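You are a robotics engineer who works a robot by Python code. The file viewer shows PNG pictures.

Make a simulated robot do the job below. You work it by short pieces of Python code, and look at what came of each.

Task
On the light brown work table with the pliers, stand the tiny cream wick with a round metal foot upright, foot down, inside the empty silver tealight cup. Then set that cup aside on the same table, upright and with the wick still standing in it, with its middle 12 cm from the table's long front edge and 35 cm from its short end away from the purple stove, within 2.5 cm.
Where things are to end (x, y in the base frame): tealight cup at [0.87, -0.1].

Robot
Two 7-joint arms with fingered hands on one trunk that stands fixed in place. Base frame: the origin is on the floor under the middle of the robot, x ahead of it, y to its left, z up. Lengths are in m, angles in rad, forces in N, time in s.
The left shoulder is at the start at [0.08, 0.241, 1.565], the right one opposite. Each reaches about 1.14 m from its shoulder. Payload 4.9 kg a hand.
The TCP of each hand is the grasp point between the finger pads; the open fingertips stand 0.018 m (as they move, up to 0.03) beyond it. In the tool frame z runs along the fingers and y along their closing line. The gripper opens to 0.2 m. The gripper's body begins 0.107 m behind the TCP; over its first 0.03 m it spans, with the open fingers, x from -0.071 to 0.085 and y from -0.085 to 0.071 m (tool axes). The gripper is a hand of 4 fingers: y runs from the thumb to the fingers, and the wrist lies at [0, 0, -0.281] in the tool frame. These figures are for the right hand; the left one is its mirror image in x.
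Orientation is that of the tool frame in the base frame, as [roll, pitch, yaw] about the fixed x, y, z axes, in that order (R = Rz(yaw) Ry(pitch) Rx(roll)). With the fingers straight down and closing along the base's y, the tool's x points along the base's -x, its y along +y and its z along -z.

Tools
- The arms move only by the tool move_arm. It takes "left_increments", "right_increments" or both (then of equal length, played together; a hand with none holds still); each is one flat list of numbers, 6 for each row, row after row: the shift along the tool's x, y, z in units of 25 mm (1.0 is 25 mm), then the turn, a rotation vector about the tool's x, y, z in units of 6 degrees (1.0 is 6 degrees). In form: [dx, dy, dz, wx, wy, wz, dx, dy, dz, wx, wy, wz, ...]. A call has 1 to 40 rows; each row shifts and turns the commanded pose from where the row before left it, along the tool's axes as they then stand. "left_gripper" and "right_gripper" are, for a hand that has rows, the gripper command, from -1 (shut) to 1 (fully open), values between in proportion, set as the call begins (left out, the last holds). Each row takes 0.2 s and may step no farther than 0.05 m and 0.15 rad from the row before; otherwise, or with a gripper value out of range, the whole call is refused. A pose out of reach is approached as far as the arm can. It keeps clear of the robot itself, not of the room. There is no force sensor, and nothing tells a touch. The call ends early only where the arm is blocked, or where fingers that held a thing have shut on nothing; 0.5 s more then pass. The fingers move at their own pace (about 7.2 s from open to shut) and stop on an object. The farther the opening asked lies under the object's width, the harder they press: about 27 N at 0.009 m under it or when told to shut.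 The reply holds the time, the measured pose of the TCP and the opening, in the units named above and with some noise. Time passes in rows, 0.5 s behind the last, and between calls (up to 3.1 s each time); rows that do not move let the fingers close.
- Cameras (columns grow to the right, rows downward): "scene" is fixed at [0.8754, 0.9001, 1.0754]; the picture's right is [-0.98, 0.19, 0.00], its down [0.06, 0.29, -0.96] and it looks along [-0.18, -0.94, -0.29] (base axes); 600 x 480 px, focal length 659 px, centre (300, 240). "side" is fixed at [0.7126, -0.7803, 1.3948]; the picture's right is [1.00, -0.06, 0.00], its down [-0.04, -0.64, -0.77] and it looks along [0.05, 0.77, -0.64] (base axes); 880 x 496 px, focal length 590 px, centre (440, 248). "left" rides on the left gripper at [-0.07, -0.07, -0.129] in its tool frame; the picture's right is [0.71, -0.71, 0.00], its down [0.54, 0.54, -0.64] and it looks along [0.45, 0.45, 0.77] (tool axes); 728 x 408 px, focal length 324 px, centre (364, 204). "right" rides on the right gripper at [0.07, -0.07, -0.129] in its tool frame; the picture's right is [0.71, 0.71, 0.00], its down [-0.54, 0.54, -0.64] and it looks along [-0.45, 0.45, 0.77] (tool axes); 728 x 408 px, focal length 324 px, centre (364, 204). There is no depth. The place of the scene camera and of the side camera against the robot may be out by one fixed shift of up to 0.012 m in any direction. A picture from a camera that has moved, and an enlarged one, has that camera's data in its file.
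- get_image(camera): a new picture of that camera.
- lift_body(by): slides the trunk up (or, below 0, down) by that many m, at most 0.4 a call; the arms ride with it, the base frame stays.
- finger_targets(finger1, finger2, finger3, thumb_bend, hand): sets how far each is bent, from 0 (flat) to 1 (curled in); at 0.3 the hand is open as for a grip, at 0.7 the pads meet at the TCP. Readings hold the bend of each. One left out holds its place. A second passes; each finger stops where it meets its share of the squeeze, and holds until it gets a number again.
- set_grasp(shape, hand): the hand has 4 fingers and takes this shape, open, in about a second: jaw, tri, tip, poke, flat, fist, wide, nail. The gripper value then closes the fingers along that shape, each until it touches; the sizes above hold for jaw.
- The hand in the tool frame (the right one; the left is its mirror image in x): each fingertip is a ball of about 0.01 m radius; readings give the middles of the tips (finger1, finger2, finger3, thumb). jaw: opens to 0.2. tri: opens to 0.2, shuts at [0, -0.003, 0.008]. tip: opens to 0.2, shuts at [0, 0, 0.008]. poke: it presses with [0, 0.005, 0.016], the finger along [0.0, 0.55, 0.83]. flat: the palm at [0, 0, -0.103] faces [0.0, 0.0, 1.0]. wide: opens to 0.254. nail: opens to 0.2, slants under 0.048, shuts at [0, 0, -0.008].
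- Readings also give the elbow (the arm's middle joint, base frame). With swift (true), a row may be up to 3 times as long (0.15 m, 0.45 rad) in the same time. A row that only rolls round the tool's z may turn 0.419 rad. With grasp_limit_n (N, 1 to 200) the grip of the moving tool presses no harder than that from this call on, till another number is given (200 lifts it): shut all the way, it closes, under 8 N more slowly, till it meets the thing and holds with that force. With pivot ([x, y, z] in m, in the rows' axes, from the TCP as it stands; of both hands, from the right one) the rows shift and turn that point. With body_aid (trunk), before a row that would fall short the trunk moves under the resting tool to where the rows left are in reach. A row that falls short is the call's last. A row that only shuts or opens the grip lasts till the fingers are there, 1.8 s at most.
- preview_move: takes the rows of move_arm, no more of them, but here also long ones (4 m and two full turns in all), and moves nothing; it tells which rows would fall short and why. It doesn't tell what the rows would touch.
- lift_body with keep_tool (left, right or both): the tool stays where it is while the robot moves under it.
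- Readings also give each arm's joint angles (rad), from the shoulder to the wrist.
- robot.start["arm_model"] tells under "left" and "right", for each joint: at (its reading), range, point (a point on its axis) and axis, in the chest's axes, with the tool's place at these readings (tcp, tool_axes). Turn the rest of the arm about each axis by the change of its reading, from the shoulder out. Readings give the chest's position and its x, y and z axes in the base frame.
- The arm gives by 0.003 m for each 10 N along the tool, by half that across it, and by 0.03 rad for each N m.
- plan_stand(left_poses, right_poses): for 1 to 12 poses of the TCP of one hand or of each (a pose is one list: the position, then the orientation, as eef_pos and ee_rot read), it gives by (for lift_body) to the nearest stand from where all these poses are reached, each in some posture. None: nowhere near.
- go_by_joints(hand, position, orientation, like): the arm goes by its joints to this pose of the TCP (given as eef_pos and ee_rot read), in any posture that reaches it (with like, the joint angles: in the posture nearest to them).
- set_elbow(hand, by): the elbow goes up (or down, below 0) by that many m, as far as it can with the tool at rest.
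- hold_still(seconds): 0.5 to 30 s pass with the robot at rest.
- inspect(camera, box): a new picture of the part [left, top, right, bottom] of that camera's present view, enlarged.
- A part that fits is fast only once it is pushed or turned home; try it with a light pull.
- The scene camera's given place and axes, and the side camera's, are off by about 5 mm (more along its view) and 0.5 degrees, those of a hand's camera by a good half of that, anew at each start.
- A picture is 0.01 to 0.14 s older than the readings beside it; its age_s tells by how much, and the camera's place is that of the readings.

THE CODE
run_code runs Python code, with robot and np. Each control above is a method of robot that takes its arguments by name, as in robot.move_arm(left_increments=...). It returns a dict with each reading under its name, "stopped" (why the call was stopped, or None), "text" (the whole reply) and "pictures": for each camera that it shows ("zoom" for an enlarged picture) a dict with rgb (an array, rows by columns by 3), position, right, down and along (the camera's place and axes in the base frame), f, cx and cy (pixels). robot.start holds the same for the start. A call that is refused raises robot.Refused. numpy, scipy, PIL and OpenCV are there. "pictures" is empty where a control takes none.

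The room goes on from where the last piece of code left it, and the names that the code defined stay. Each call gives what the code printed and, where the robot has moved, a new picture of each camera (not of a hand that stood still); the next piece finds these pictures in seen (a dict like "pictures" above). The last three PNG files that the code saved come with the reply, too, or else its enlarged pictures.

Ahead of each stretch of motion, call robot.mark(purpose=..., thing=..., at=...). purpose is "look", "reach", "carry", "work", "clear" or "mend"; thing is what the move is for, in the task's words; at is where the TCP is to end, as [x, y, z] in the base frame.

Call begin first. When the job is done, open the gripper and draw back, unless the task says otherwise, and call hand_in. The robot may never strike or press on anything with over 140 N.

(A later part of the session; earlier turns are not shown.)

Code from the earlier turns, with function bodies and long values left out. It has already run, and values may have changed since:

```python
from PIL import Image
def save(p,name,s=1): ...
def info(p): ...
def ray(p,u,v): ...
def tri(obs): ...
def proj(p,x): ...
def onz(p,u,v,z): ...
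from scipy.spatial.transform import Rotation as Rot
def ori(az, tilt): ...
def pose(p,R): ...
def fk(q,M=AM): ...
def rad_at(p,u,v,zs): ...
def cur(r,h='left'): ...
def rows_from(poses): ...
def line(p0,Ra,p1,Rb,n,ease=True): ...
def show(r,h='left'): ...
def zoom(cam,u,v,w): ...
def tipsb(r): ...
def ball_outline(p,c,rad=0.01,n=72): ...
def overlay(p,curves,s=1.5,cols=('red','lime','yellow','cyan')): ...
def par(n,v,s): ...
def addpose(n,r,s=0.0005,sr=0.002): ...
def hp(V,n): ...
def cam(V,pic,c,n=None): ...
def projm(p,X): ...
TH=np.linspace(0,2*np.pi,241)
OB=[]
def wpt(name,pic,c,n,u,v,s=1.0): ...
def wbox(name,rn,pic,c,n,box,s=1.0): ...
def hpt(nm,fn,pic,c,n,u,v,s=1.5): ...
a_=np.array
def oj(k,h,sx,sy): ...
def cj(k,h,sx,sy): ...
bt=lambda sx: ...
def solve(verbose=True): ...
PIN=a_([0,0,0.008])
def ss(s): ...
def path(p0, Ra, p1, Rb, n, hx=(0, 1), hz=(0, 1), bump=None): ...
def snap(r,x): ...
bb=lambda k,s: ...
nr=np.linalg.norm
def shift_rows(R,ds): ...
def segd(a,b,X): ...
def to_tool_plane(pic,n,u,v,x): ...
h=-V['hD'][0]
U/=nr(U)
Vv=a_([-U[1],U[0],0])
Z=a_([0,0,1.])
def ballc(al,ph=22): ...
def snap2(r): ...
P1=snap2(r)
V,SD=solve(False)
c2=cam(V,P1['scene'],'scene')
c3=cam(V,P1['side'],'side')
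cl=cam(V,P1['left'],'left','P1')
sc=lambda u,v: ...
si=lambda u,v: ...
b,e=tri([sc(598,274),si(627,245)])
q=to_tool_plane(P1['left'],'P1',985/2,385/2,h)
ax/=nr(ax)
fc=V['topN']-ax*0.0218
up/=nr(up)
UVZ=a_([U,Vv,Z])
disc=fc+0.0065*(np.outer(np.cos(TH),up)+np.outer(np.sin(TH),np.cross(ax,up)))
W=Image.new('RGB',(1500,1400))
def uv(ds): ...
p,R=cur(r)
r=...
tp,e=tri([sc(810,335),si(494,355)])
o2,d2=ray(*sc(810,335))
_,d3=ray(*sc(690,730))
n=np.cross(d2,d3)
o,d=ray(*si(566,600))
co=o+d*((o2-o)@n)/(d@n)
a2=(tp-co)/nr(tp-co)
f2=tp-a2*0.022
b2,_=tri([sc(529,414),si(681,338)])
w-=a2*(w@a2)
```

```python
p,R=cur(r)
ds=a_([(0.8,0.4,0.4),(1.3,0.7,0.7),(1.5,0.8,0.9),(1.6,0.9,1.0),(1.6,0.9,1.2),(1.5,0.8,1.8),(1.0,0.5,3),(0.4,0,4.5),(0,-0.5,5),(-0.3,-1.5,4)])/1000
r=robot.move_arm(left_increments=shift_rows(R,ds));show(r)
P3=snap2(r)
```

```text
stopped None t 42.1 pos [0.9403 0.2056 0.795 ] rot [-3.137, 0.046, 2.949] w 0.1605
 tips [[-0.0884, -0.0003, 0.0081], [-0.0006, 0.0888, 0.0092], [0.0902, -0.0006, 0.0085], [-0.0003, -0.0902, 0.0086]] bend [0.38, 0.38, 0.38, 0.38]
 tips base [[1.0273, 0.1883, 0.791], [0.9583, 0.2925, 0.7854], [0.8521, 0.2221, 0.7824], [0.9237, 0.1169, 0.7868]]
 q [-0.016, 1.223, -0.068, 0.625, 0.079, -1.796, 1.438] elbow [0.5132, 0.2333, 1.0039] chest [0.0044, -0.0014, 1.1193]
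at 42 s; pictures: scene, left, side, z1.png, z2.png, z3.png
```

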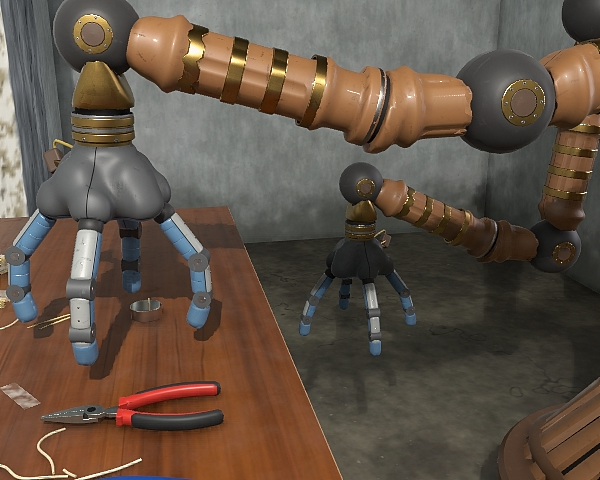

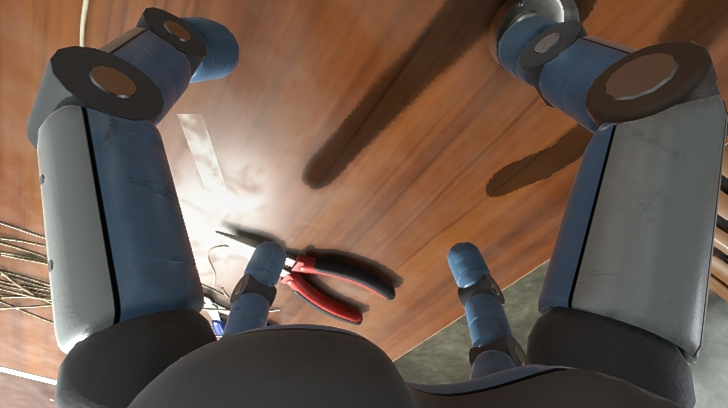

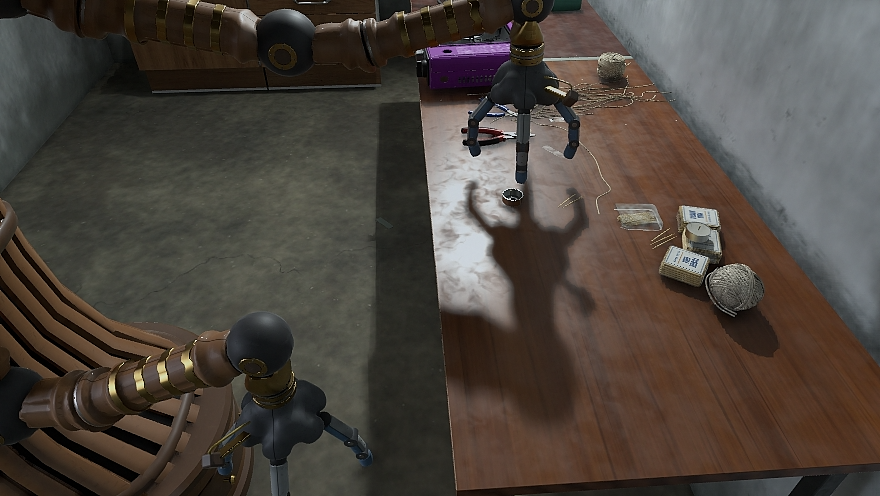

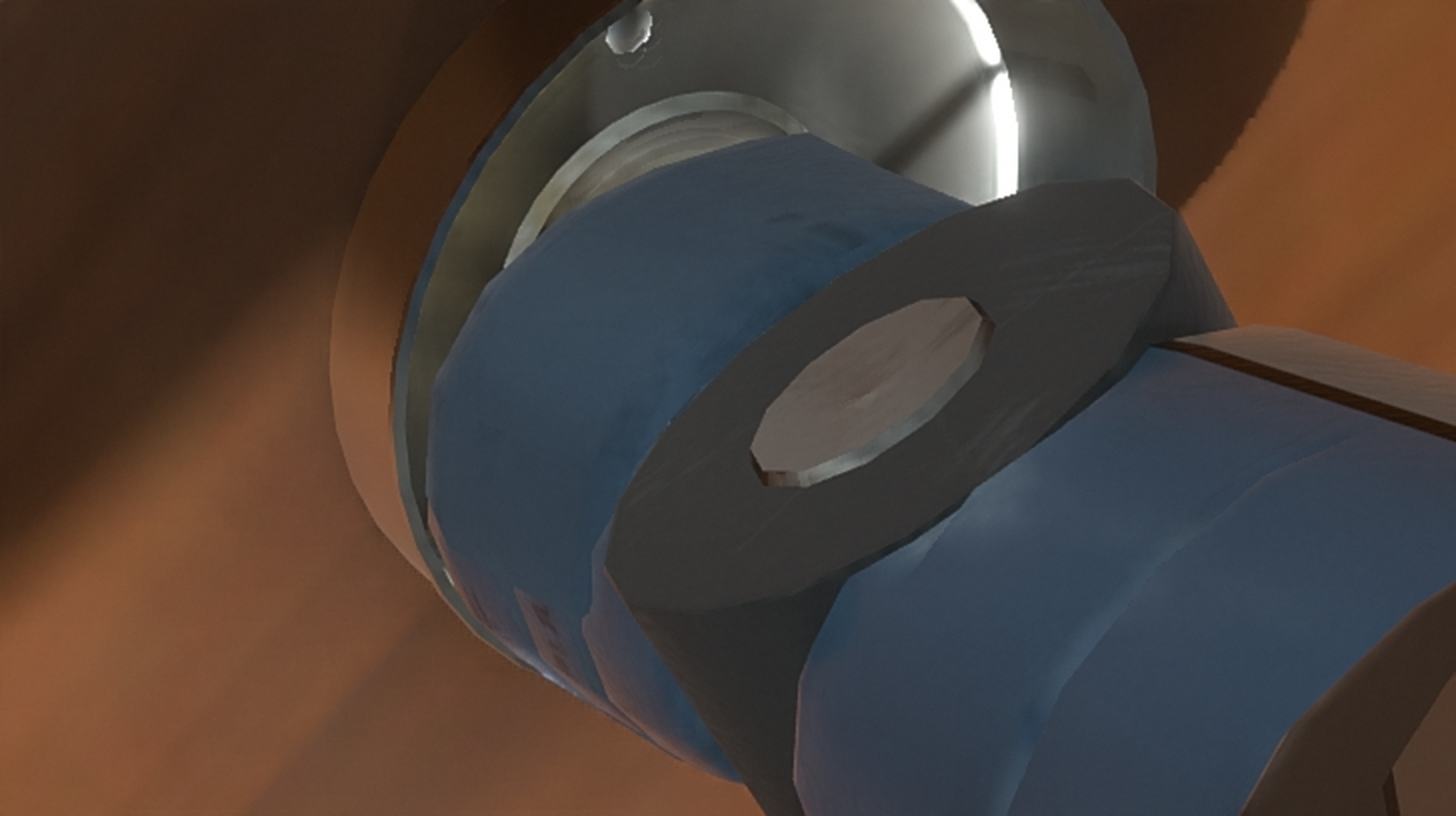

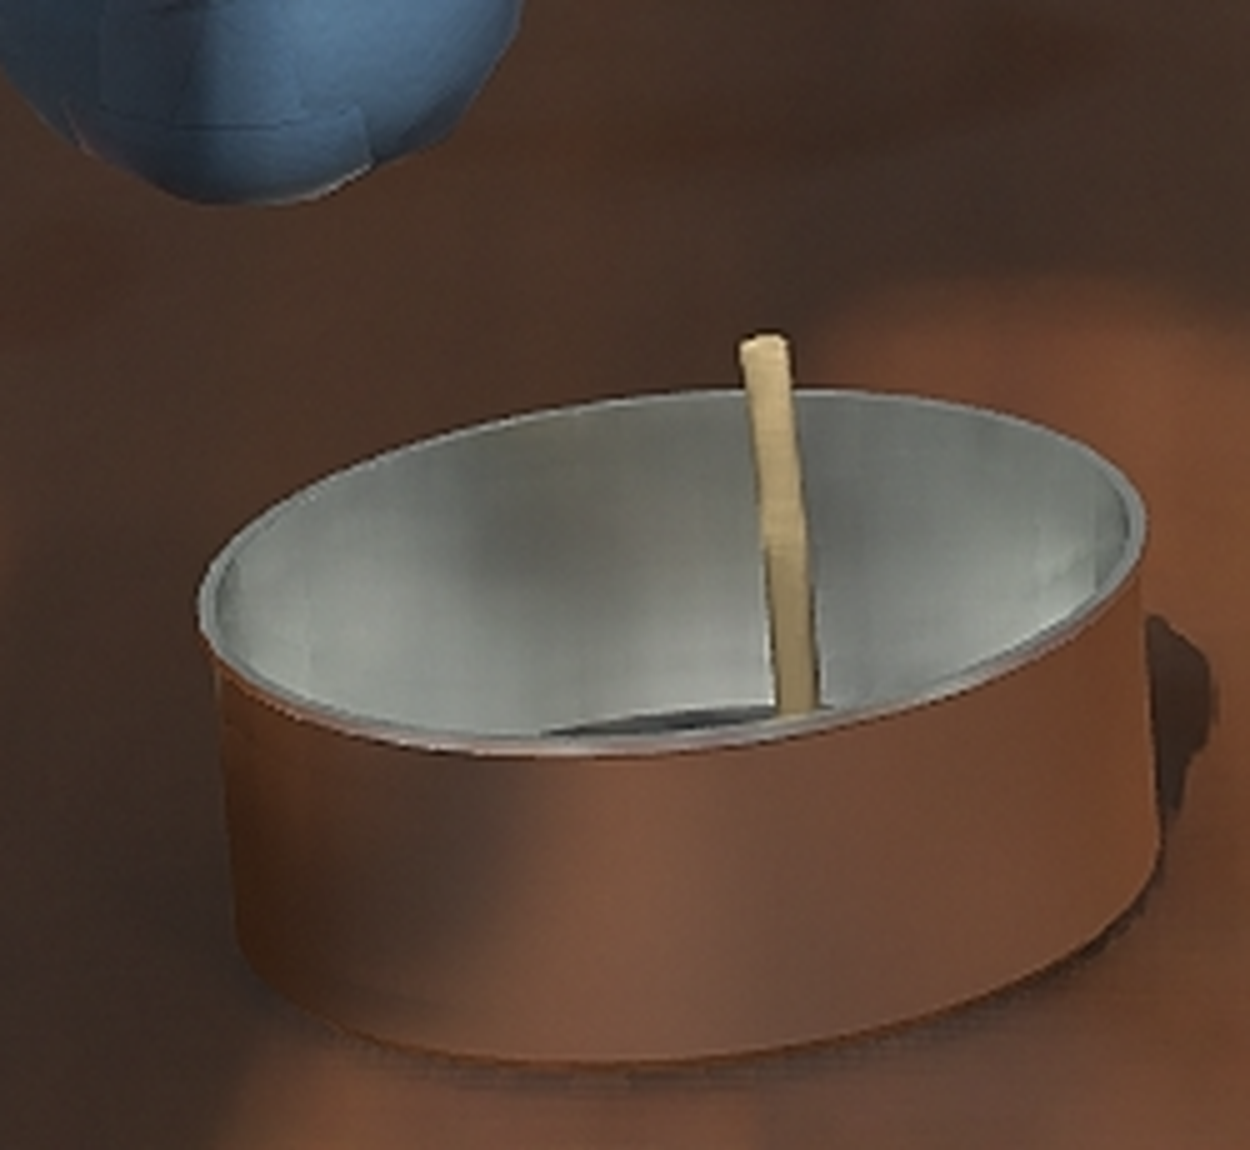

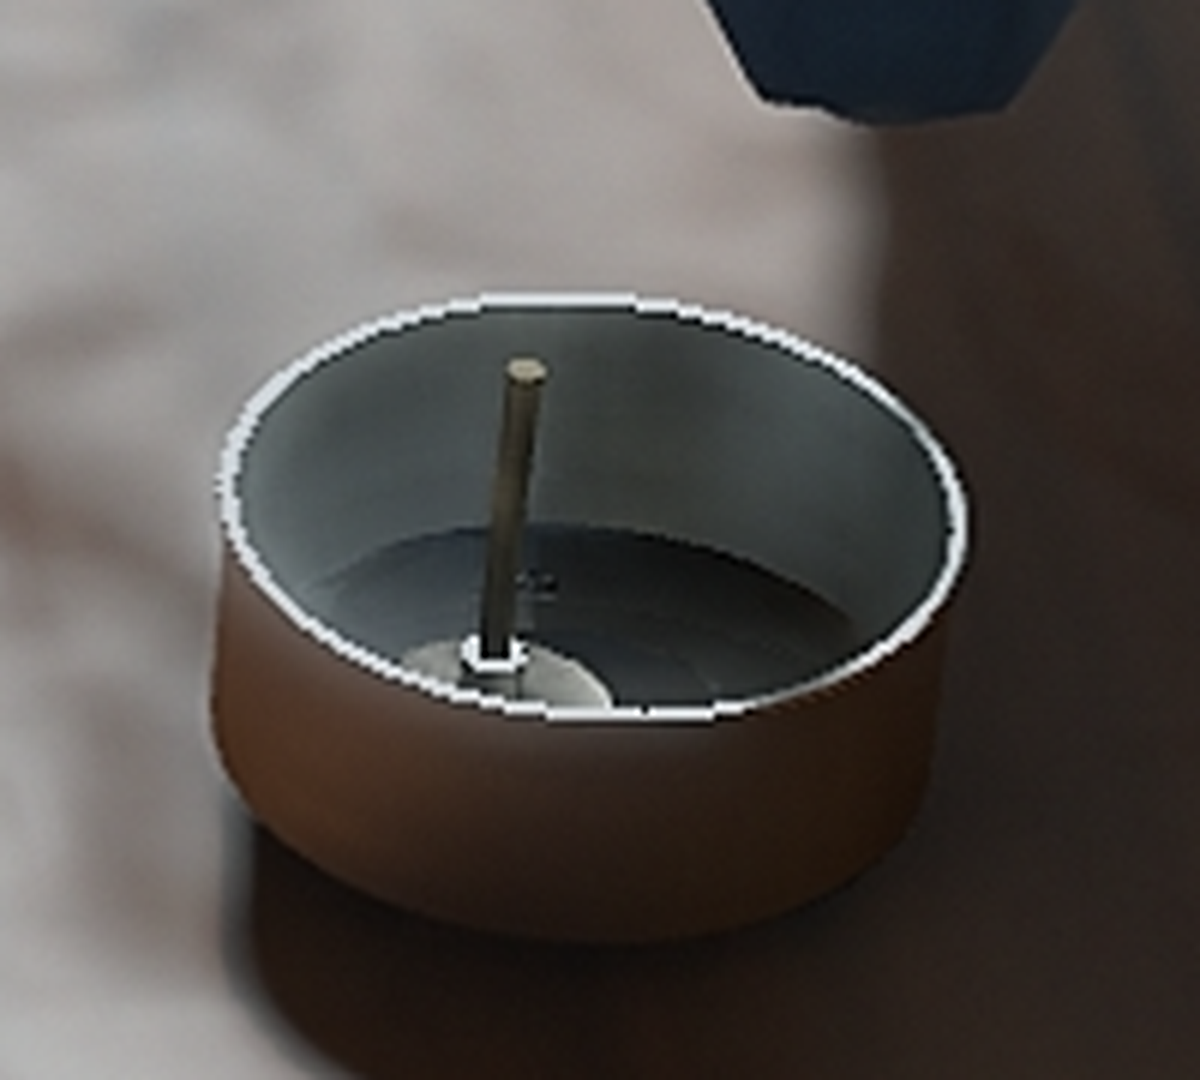

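```python
cupc,e=tri([sc(672,573),si(593,508)]);print('cup',cupc,e,'wick top',tri([sc(765,343),si(527,371)]))
p,R=cur(r);p=p+a_([0,-0.0003,0.0003])
Gk=a_([cupc[0],cupc[1],0.7545]);Rk=ori(-12,1.5)
rows=rows_from(path(p+R@PIN,R,Gk,Rk,19,hx=(0,0.6),hz=(0.4,1)))
for t in (0,1,1.5):
    print(t,robot.preview_move(left_increments=rows+rows_from(path(Gk,Rk,a_([0.871,-0.1,0.751]),ori(-20,t),10)))['text'])
robot.mark(purpose='mend',thing='tealight cup',at=(Gk-Rk@PIN).tolist())
r=robot.move_arm(left_increments=rows,left_gripper=-0.44);show(r)
def snap3(r):
    p,R=cur(r);D=snap(r,p+R@PIN);D['left2']=zoom('left',366,175,240)
    save(D['left2'],'z1.png',2);save(D['scene'],'z2.png',2);save(D['side'],'z3.png',1.5);return D
Q1=snap3(r)
```

```text
cup [0.9088 0.1093 0.754 ] [0.0, 0.0] wick top (array([0.9045, 0.1083, 0.7635]), [0.0001, 0.0001])
0 every row is in reach
left fingertips at the last pose, as now bent (base frame): [[0.954, -0.13, 0.749], [0.901, -0.016, 0.748], [0.786, -0.069, 0.749], [0.84, -0.184, 0.748]]
1 every row is in reach
left fingertips at the last pose, as now bent (base frame): [[0.954, -0.13, 0.751], [0.901, -0.016, 0.748], [0.786, -0.069, 0.748], [0.84, -0.184, 0.748]]
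1.5 every row is in reach
left fingertips at the last pose, as now bent (base frame): [[0.954, -0.13, 0.752], [0.901, -0.016, 0.748], [0.786, -0.069, 0.747], [0.84, -0.184, 0.748]]
stopped None t 46.2 pos [0.9066 0.1104 0.7611] rot [3.139, 0.026, 2.934] w 0.0554
 tips [[-0.0385, 0.0003, 0.0082], [-0.0007, 0.0381, 0.0088], [0.0381, 0.0, 0.0078], [0.0001, -0.038, 0.008]] bend [0.59, 0.59, 0.59, 0.59]
 tips base [[0.9445, 0.1027, 0.7539], [0.9154, 0.1475, 0.7524], [0.8695, 0.1182, 0.7523], [0.8989, 0.0732, 0.753]]
 q [-0.134, 1.117, -0.068, 0.761, 0.061, -1.847, 1.545] elbow [0.4952, 0.1838, 0.9605] chest [0.0043, -0.0018, 1.1193]
at 46 s; pictures: scene, left, side, z1.png, z2.png, z3.png
```

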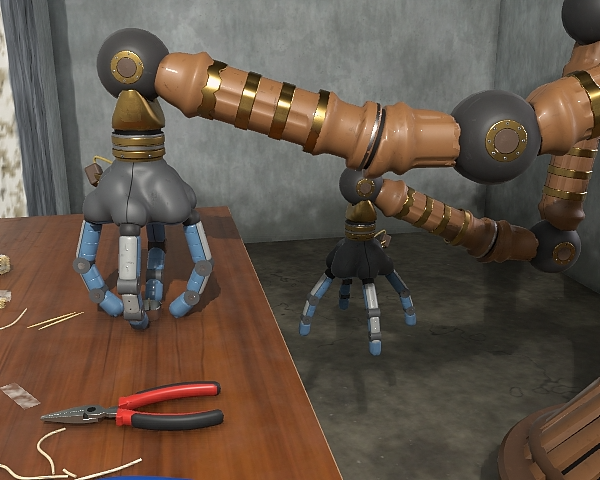

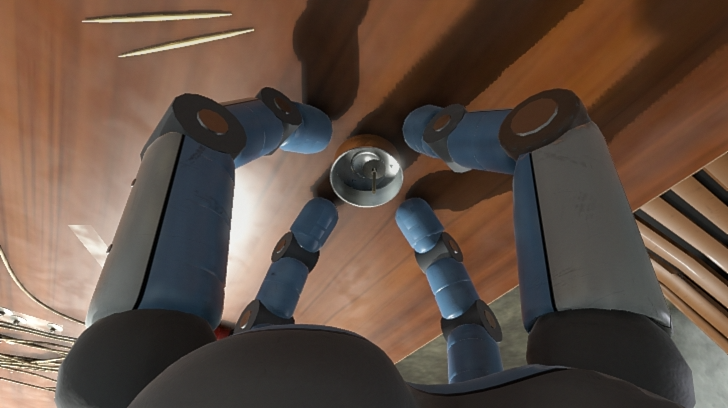

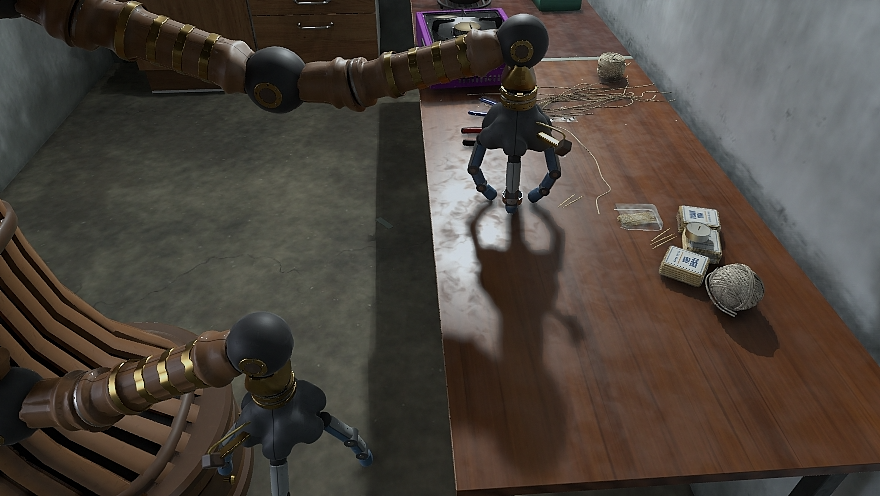

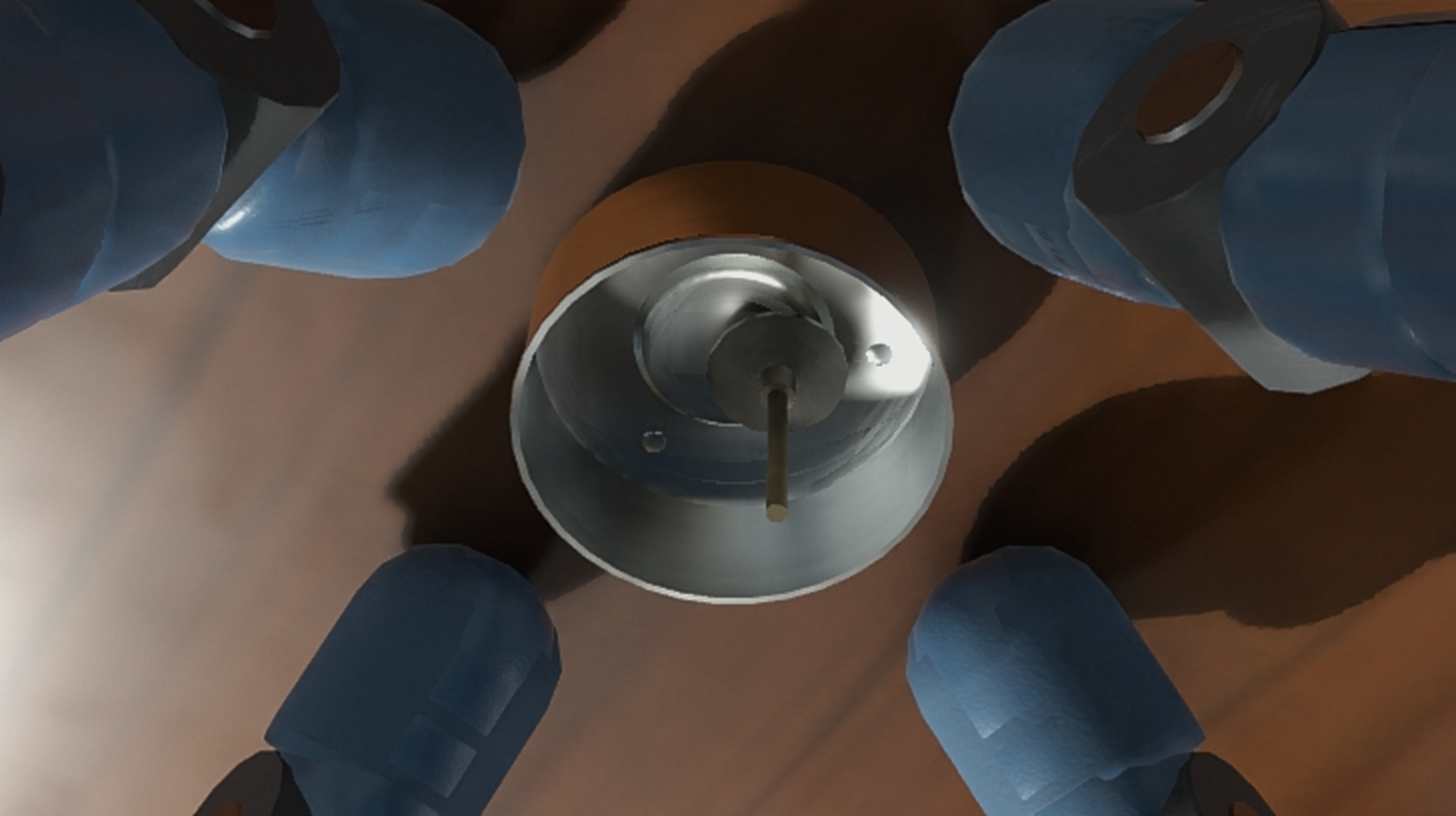

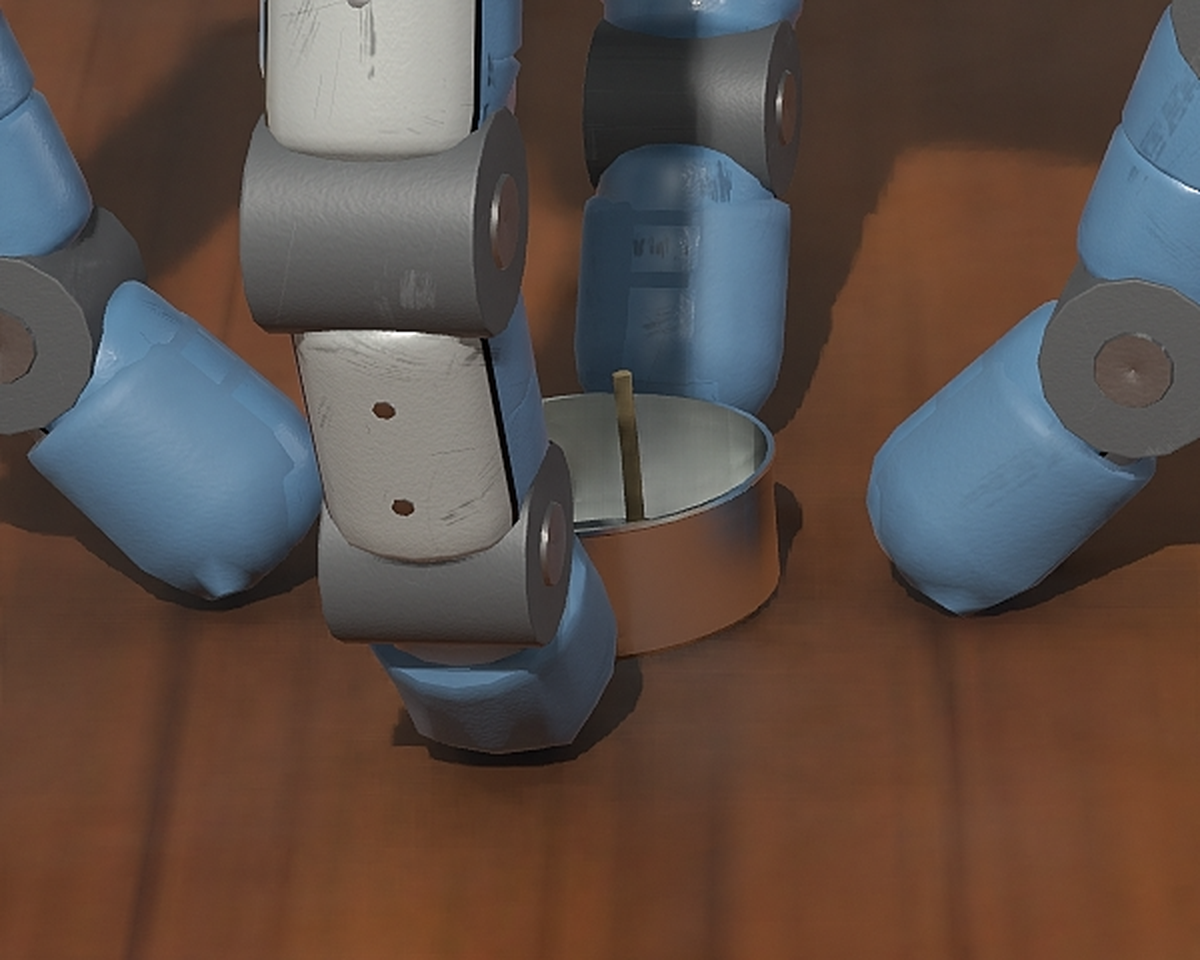

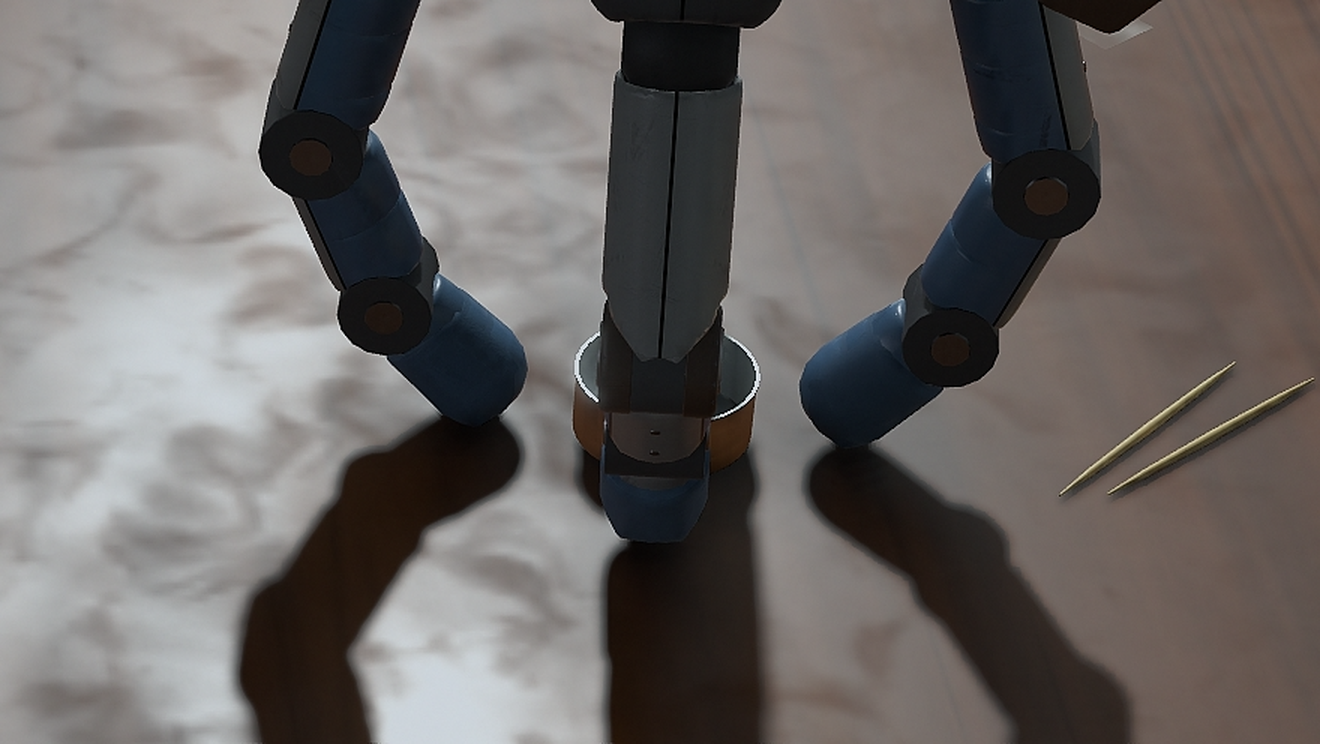

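```python
addpose('Q1',Q1['r'],0.001,0.003)
par('rimQ',cupc,1)
wbox('rimQ','rr',Q1['left2'],'left','Q1',a_([510,953,236,605])/2)
wbox('rimQ','rr',P3['scene'],'scene',None,a_([197/5+200,1147/5+200,389/5+130,757/5+130]))
wbox('rimQ','rr',P3['side'],'side',None,a_([219/6+340,968/6+340,293/6+148,724/6+148]))
par('topQ',[0.9045,0.1083,0.7635],1)
wpt('topQ',Q1['left2'],'left','Q1',777/2,513/2);wpt('topQ',P3['scene'],'scene',None,765/5+200,343/5+130);wpt('topQ',P3['side'],'side',None,527/6+340,371/6+148)
V,SD=solve(False)
p,R=hp(V,'Q1');e=V['rimQ']-p-R@PIN;print('rim',V['rimQ'],'rim-pinch',e,V['pQ1'])
```

```text
cost 68.38179530632002 [('b1@sceneB', [1.6, -0.1]), ('thD@sceneC', [-1.3, -1.9]), ('b2@leftC', [-1.8, -1.6]), ('bT@leftC', [-1.5, -0.2])]
rim [0.9086348  0.10928233 0.75430269] rim-pinch [ 0.00045014 -0.00086161  0.00196177] [ 0.00137363 -0.00023106 -0.0007619 ]
at 46 s; pictures: none, as the robot has not moved
```

```python
Rk2=Rot.from_rotvec(R[:,1]*np.radians(0.5)).as_matrix()@R
print(Rk2[:,2],R[:,2])
rows=rows_from(path(p+R@PIN,R,p+R@PIN+a_([0.0004,-0.0008,-0.0009]),Rk2,2))+[0.0]*24
r=robot.move_arm(left_increments=rows,left_gripper=-0.66,grasp_limit_n=3);show(r)
Q2=snap3(r)
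```

```text
[ 0.01784135 -0.00132606 -0.99983995] [ 0.02637862 -0.0031238  -0.99964714]
stopped None t 47.6 pos [0.9093 0.1089 0.7596] rot [3.139, 0.016, 2.934] w 0.0395
 tips [[-0.0286, 0.0008, 0.007], [-0.0002, 0.0273, 0.0068], [0.0283, 0.0008, 0.0071], [-0.0004, -0.0277, 0.0076]] bend [0.63, 0.64, 0.63, 0.62]
 tips base [[0.9376, 0.1038, 0.7531], [0.9152, 0.1356, 0.7529], [0.8819, 0.1155, 0.7521], [0.9041, 0.0817, 0.7519]]
 q [-0.136, 1.131, -0.068, 0.73, 0.061, -1.84, 1.545] elbow [0.4987, 0.183, 0.9668] chest [0.0044, -0.0017, 1.1193]
at 48 s; pictures: scene, left, side, z1.png, z2.png, z3.png
```

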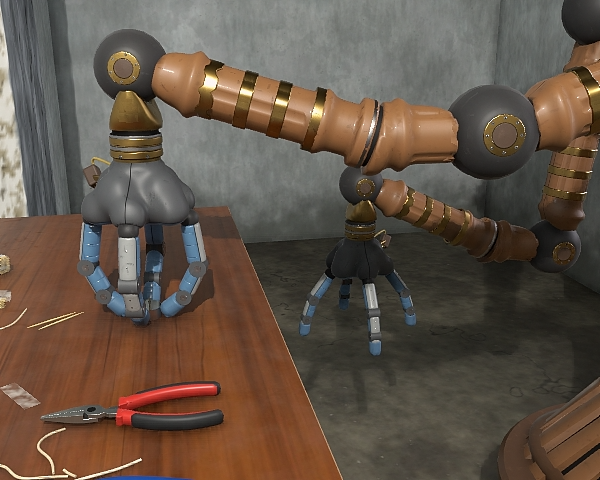

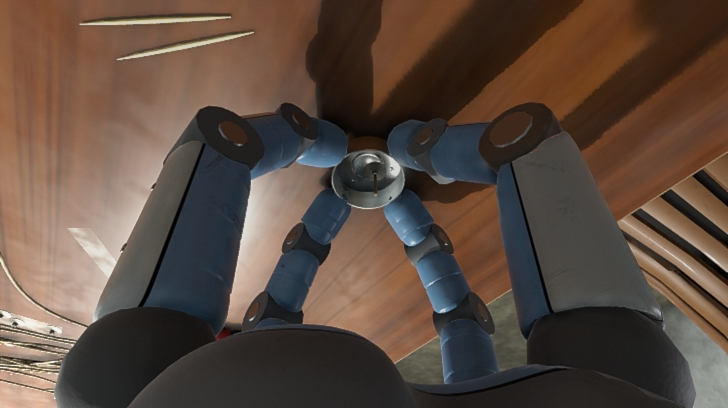

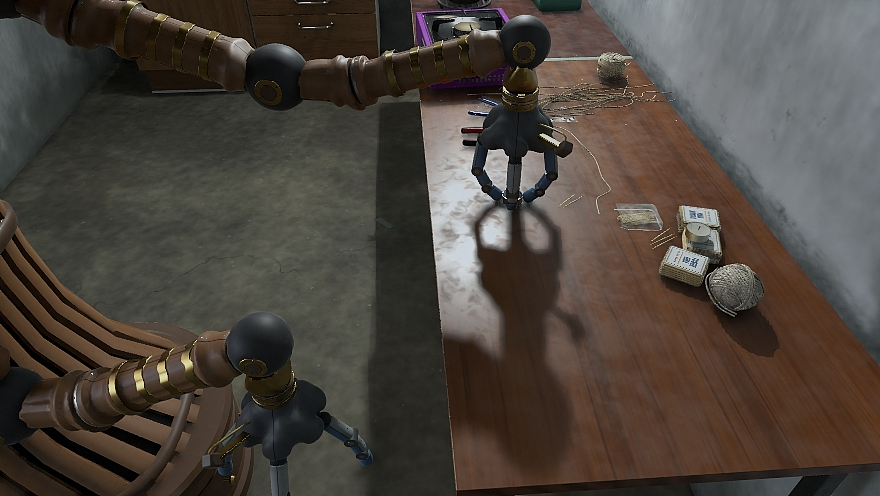

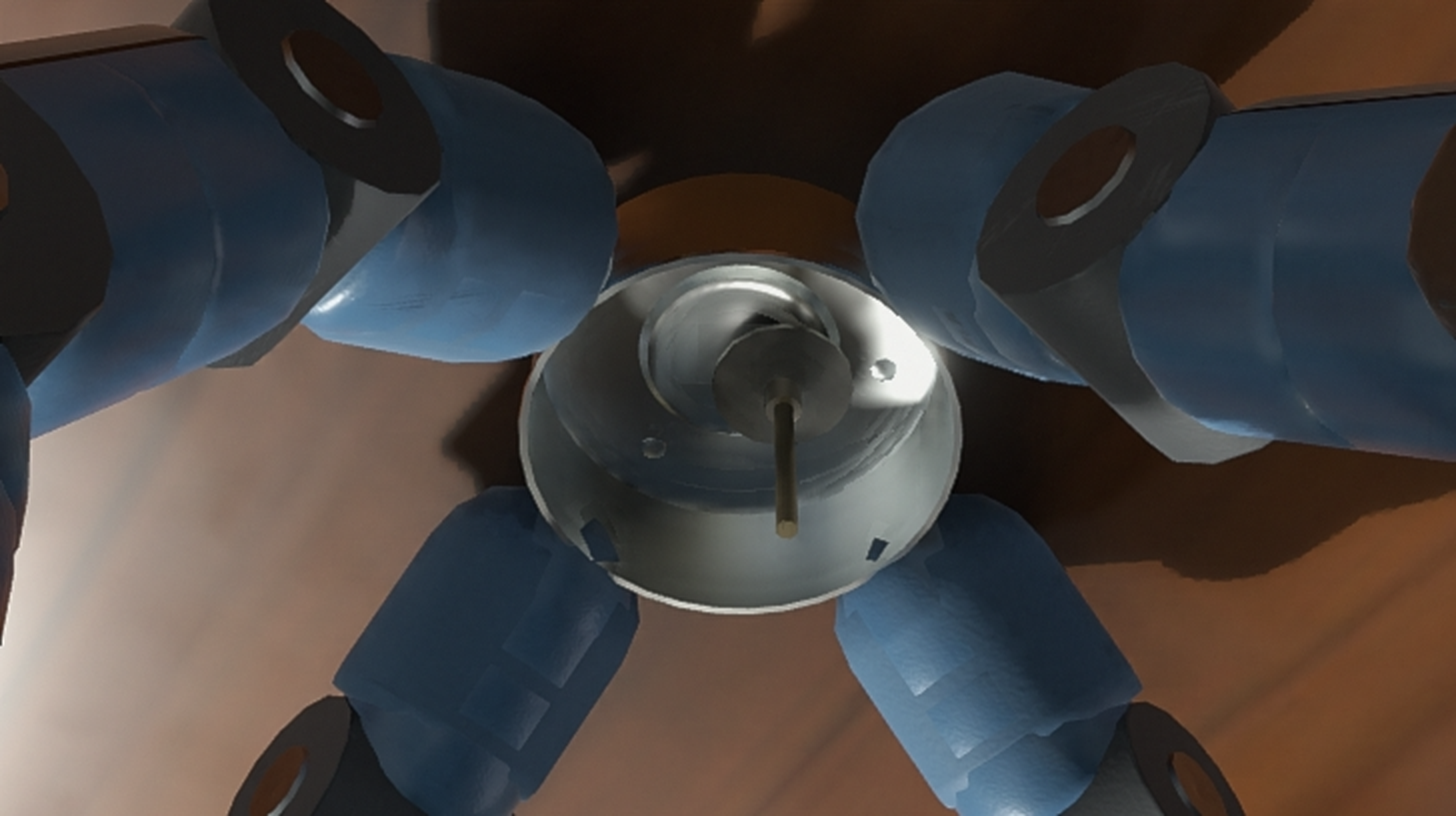

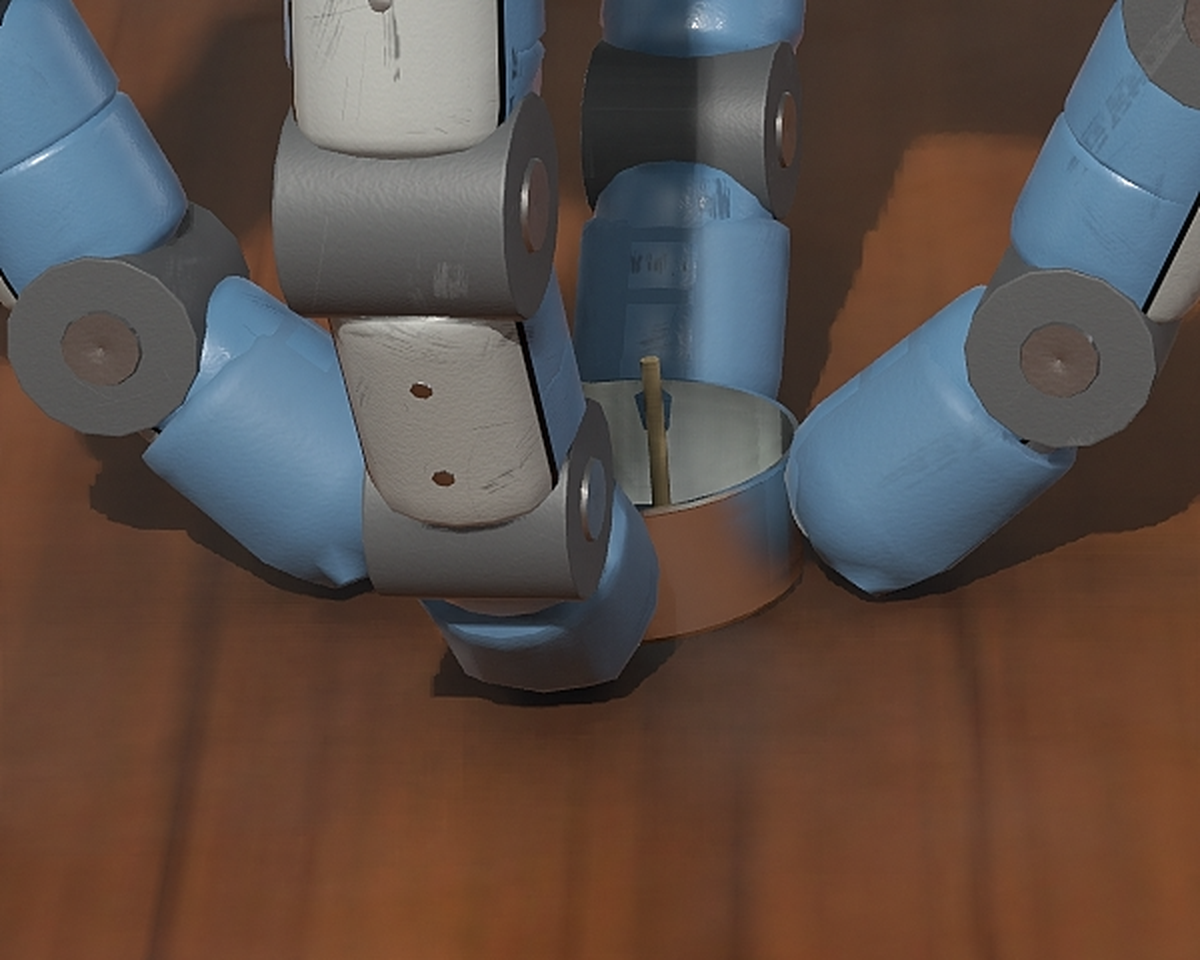

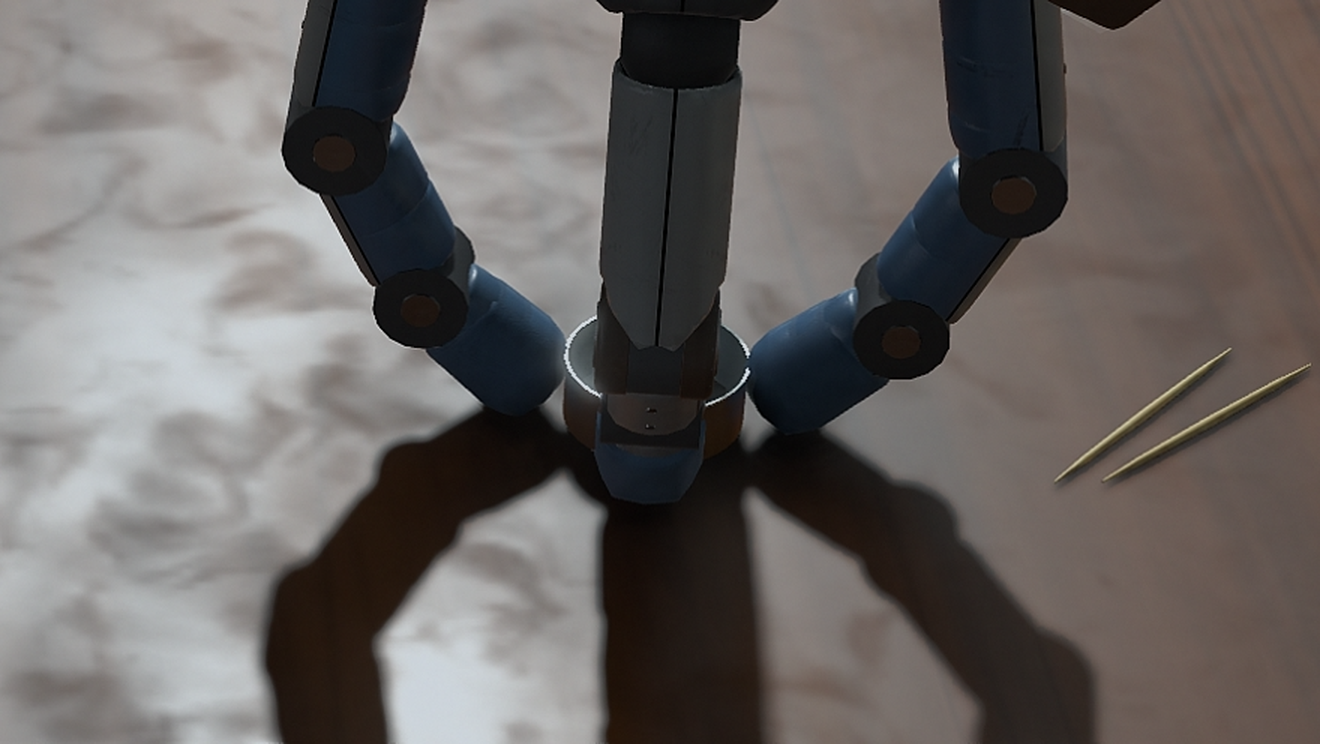

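```python
p,R=cur(r);pG,RG=p.copy(),R.copy()
robot.mark(purpose='carry',thing='tealight cup',at=[0.870,-0.1,0.760])
r=robot.move_arm(left_increments=shift_rows(R,[[0,0,0.001],[0,0,0.002],[0,-0.0005,0.0025],[0,-0.001,0.002],[0,-0.001,0.001]]));show(r)
Q3=snap3(r)
```

```text
stopped None t 48.8 pos [0.9091 0.1075 0.7674] rot [3.139, 0.016, 2.934] w 0.0392
 tips [[-0.0286, 0.0008, 0.007], [-0.0002, 0.0273, 0.0068], [0.0283, 0.0008, 0.0071], [-0.0004, -0.0277, 0.0076]] bend [0.63, 0.64, 0.63, 0.62]
 tips base [[0.9374, 0.1024, 0.7609], [0.915, 0.1342, 0.7607], [0.8817, 0.1141, 0.7599], [0.9039, 0.0803, 0.7597]]
 q [-0.138, 1.141, -0.068, 0.731, 0.061, -1.85, 1.548] elbow [0.4961, 0.1792, 0.9686] chest [0.0043, -0.0017, 1.1193]
at 49 s; pictures: scene, left, side, z1.png, z2.png, z3.png
```

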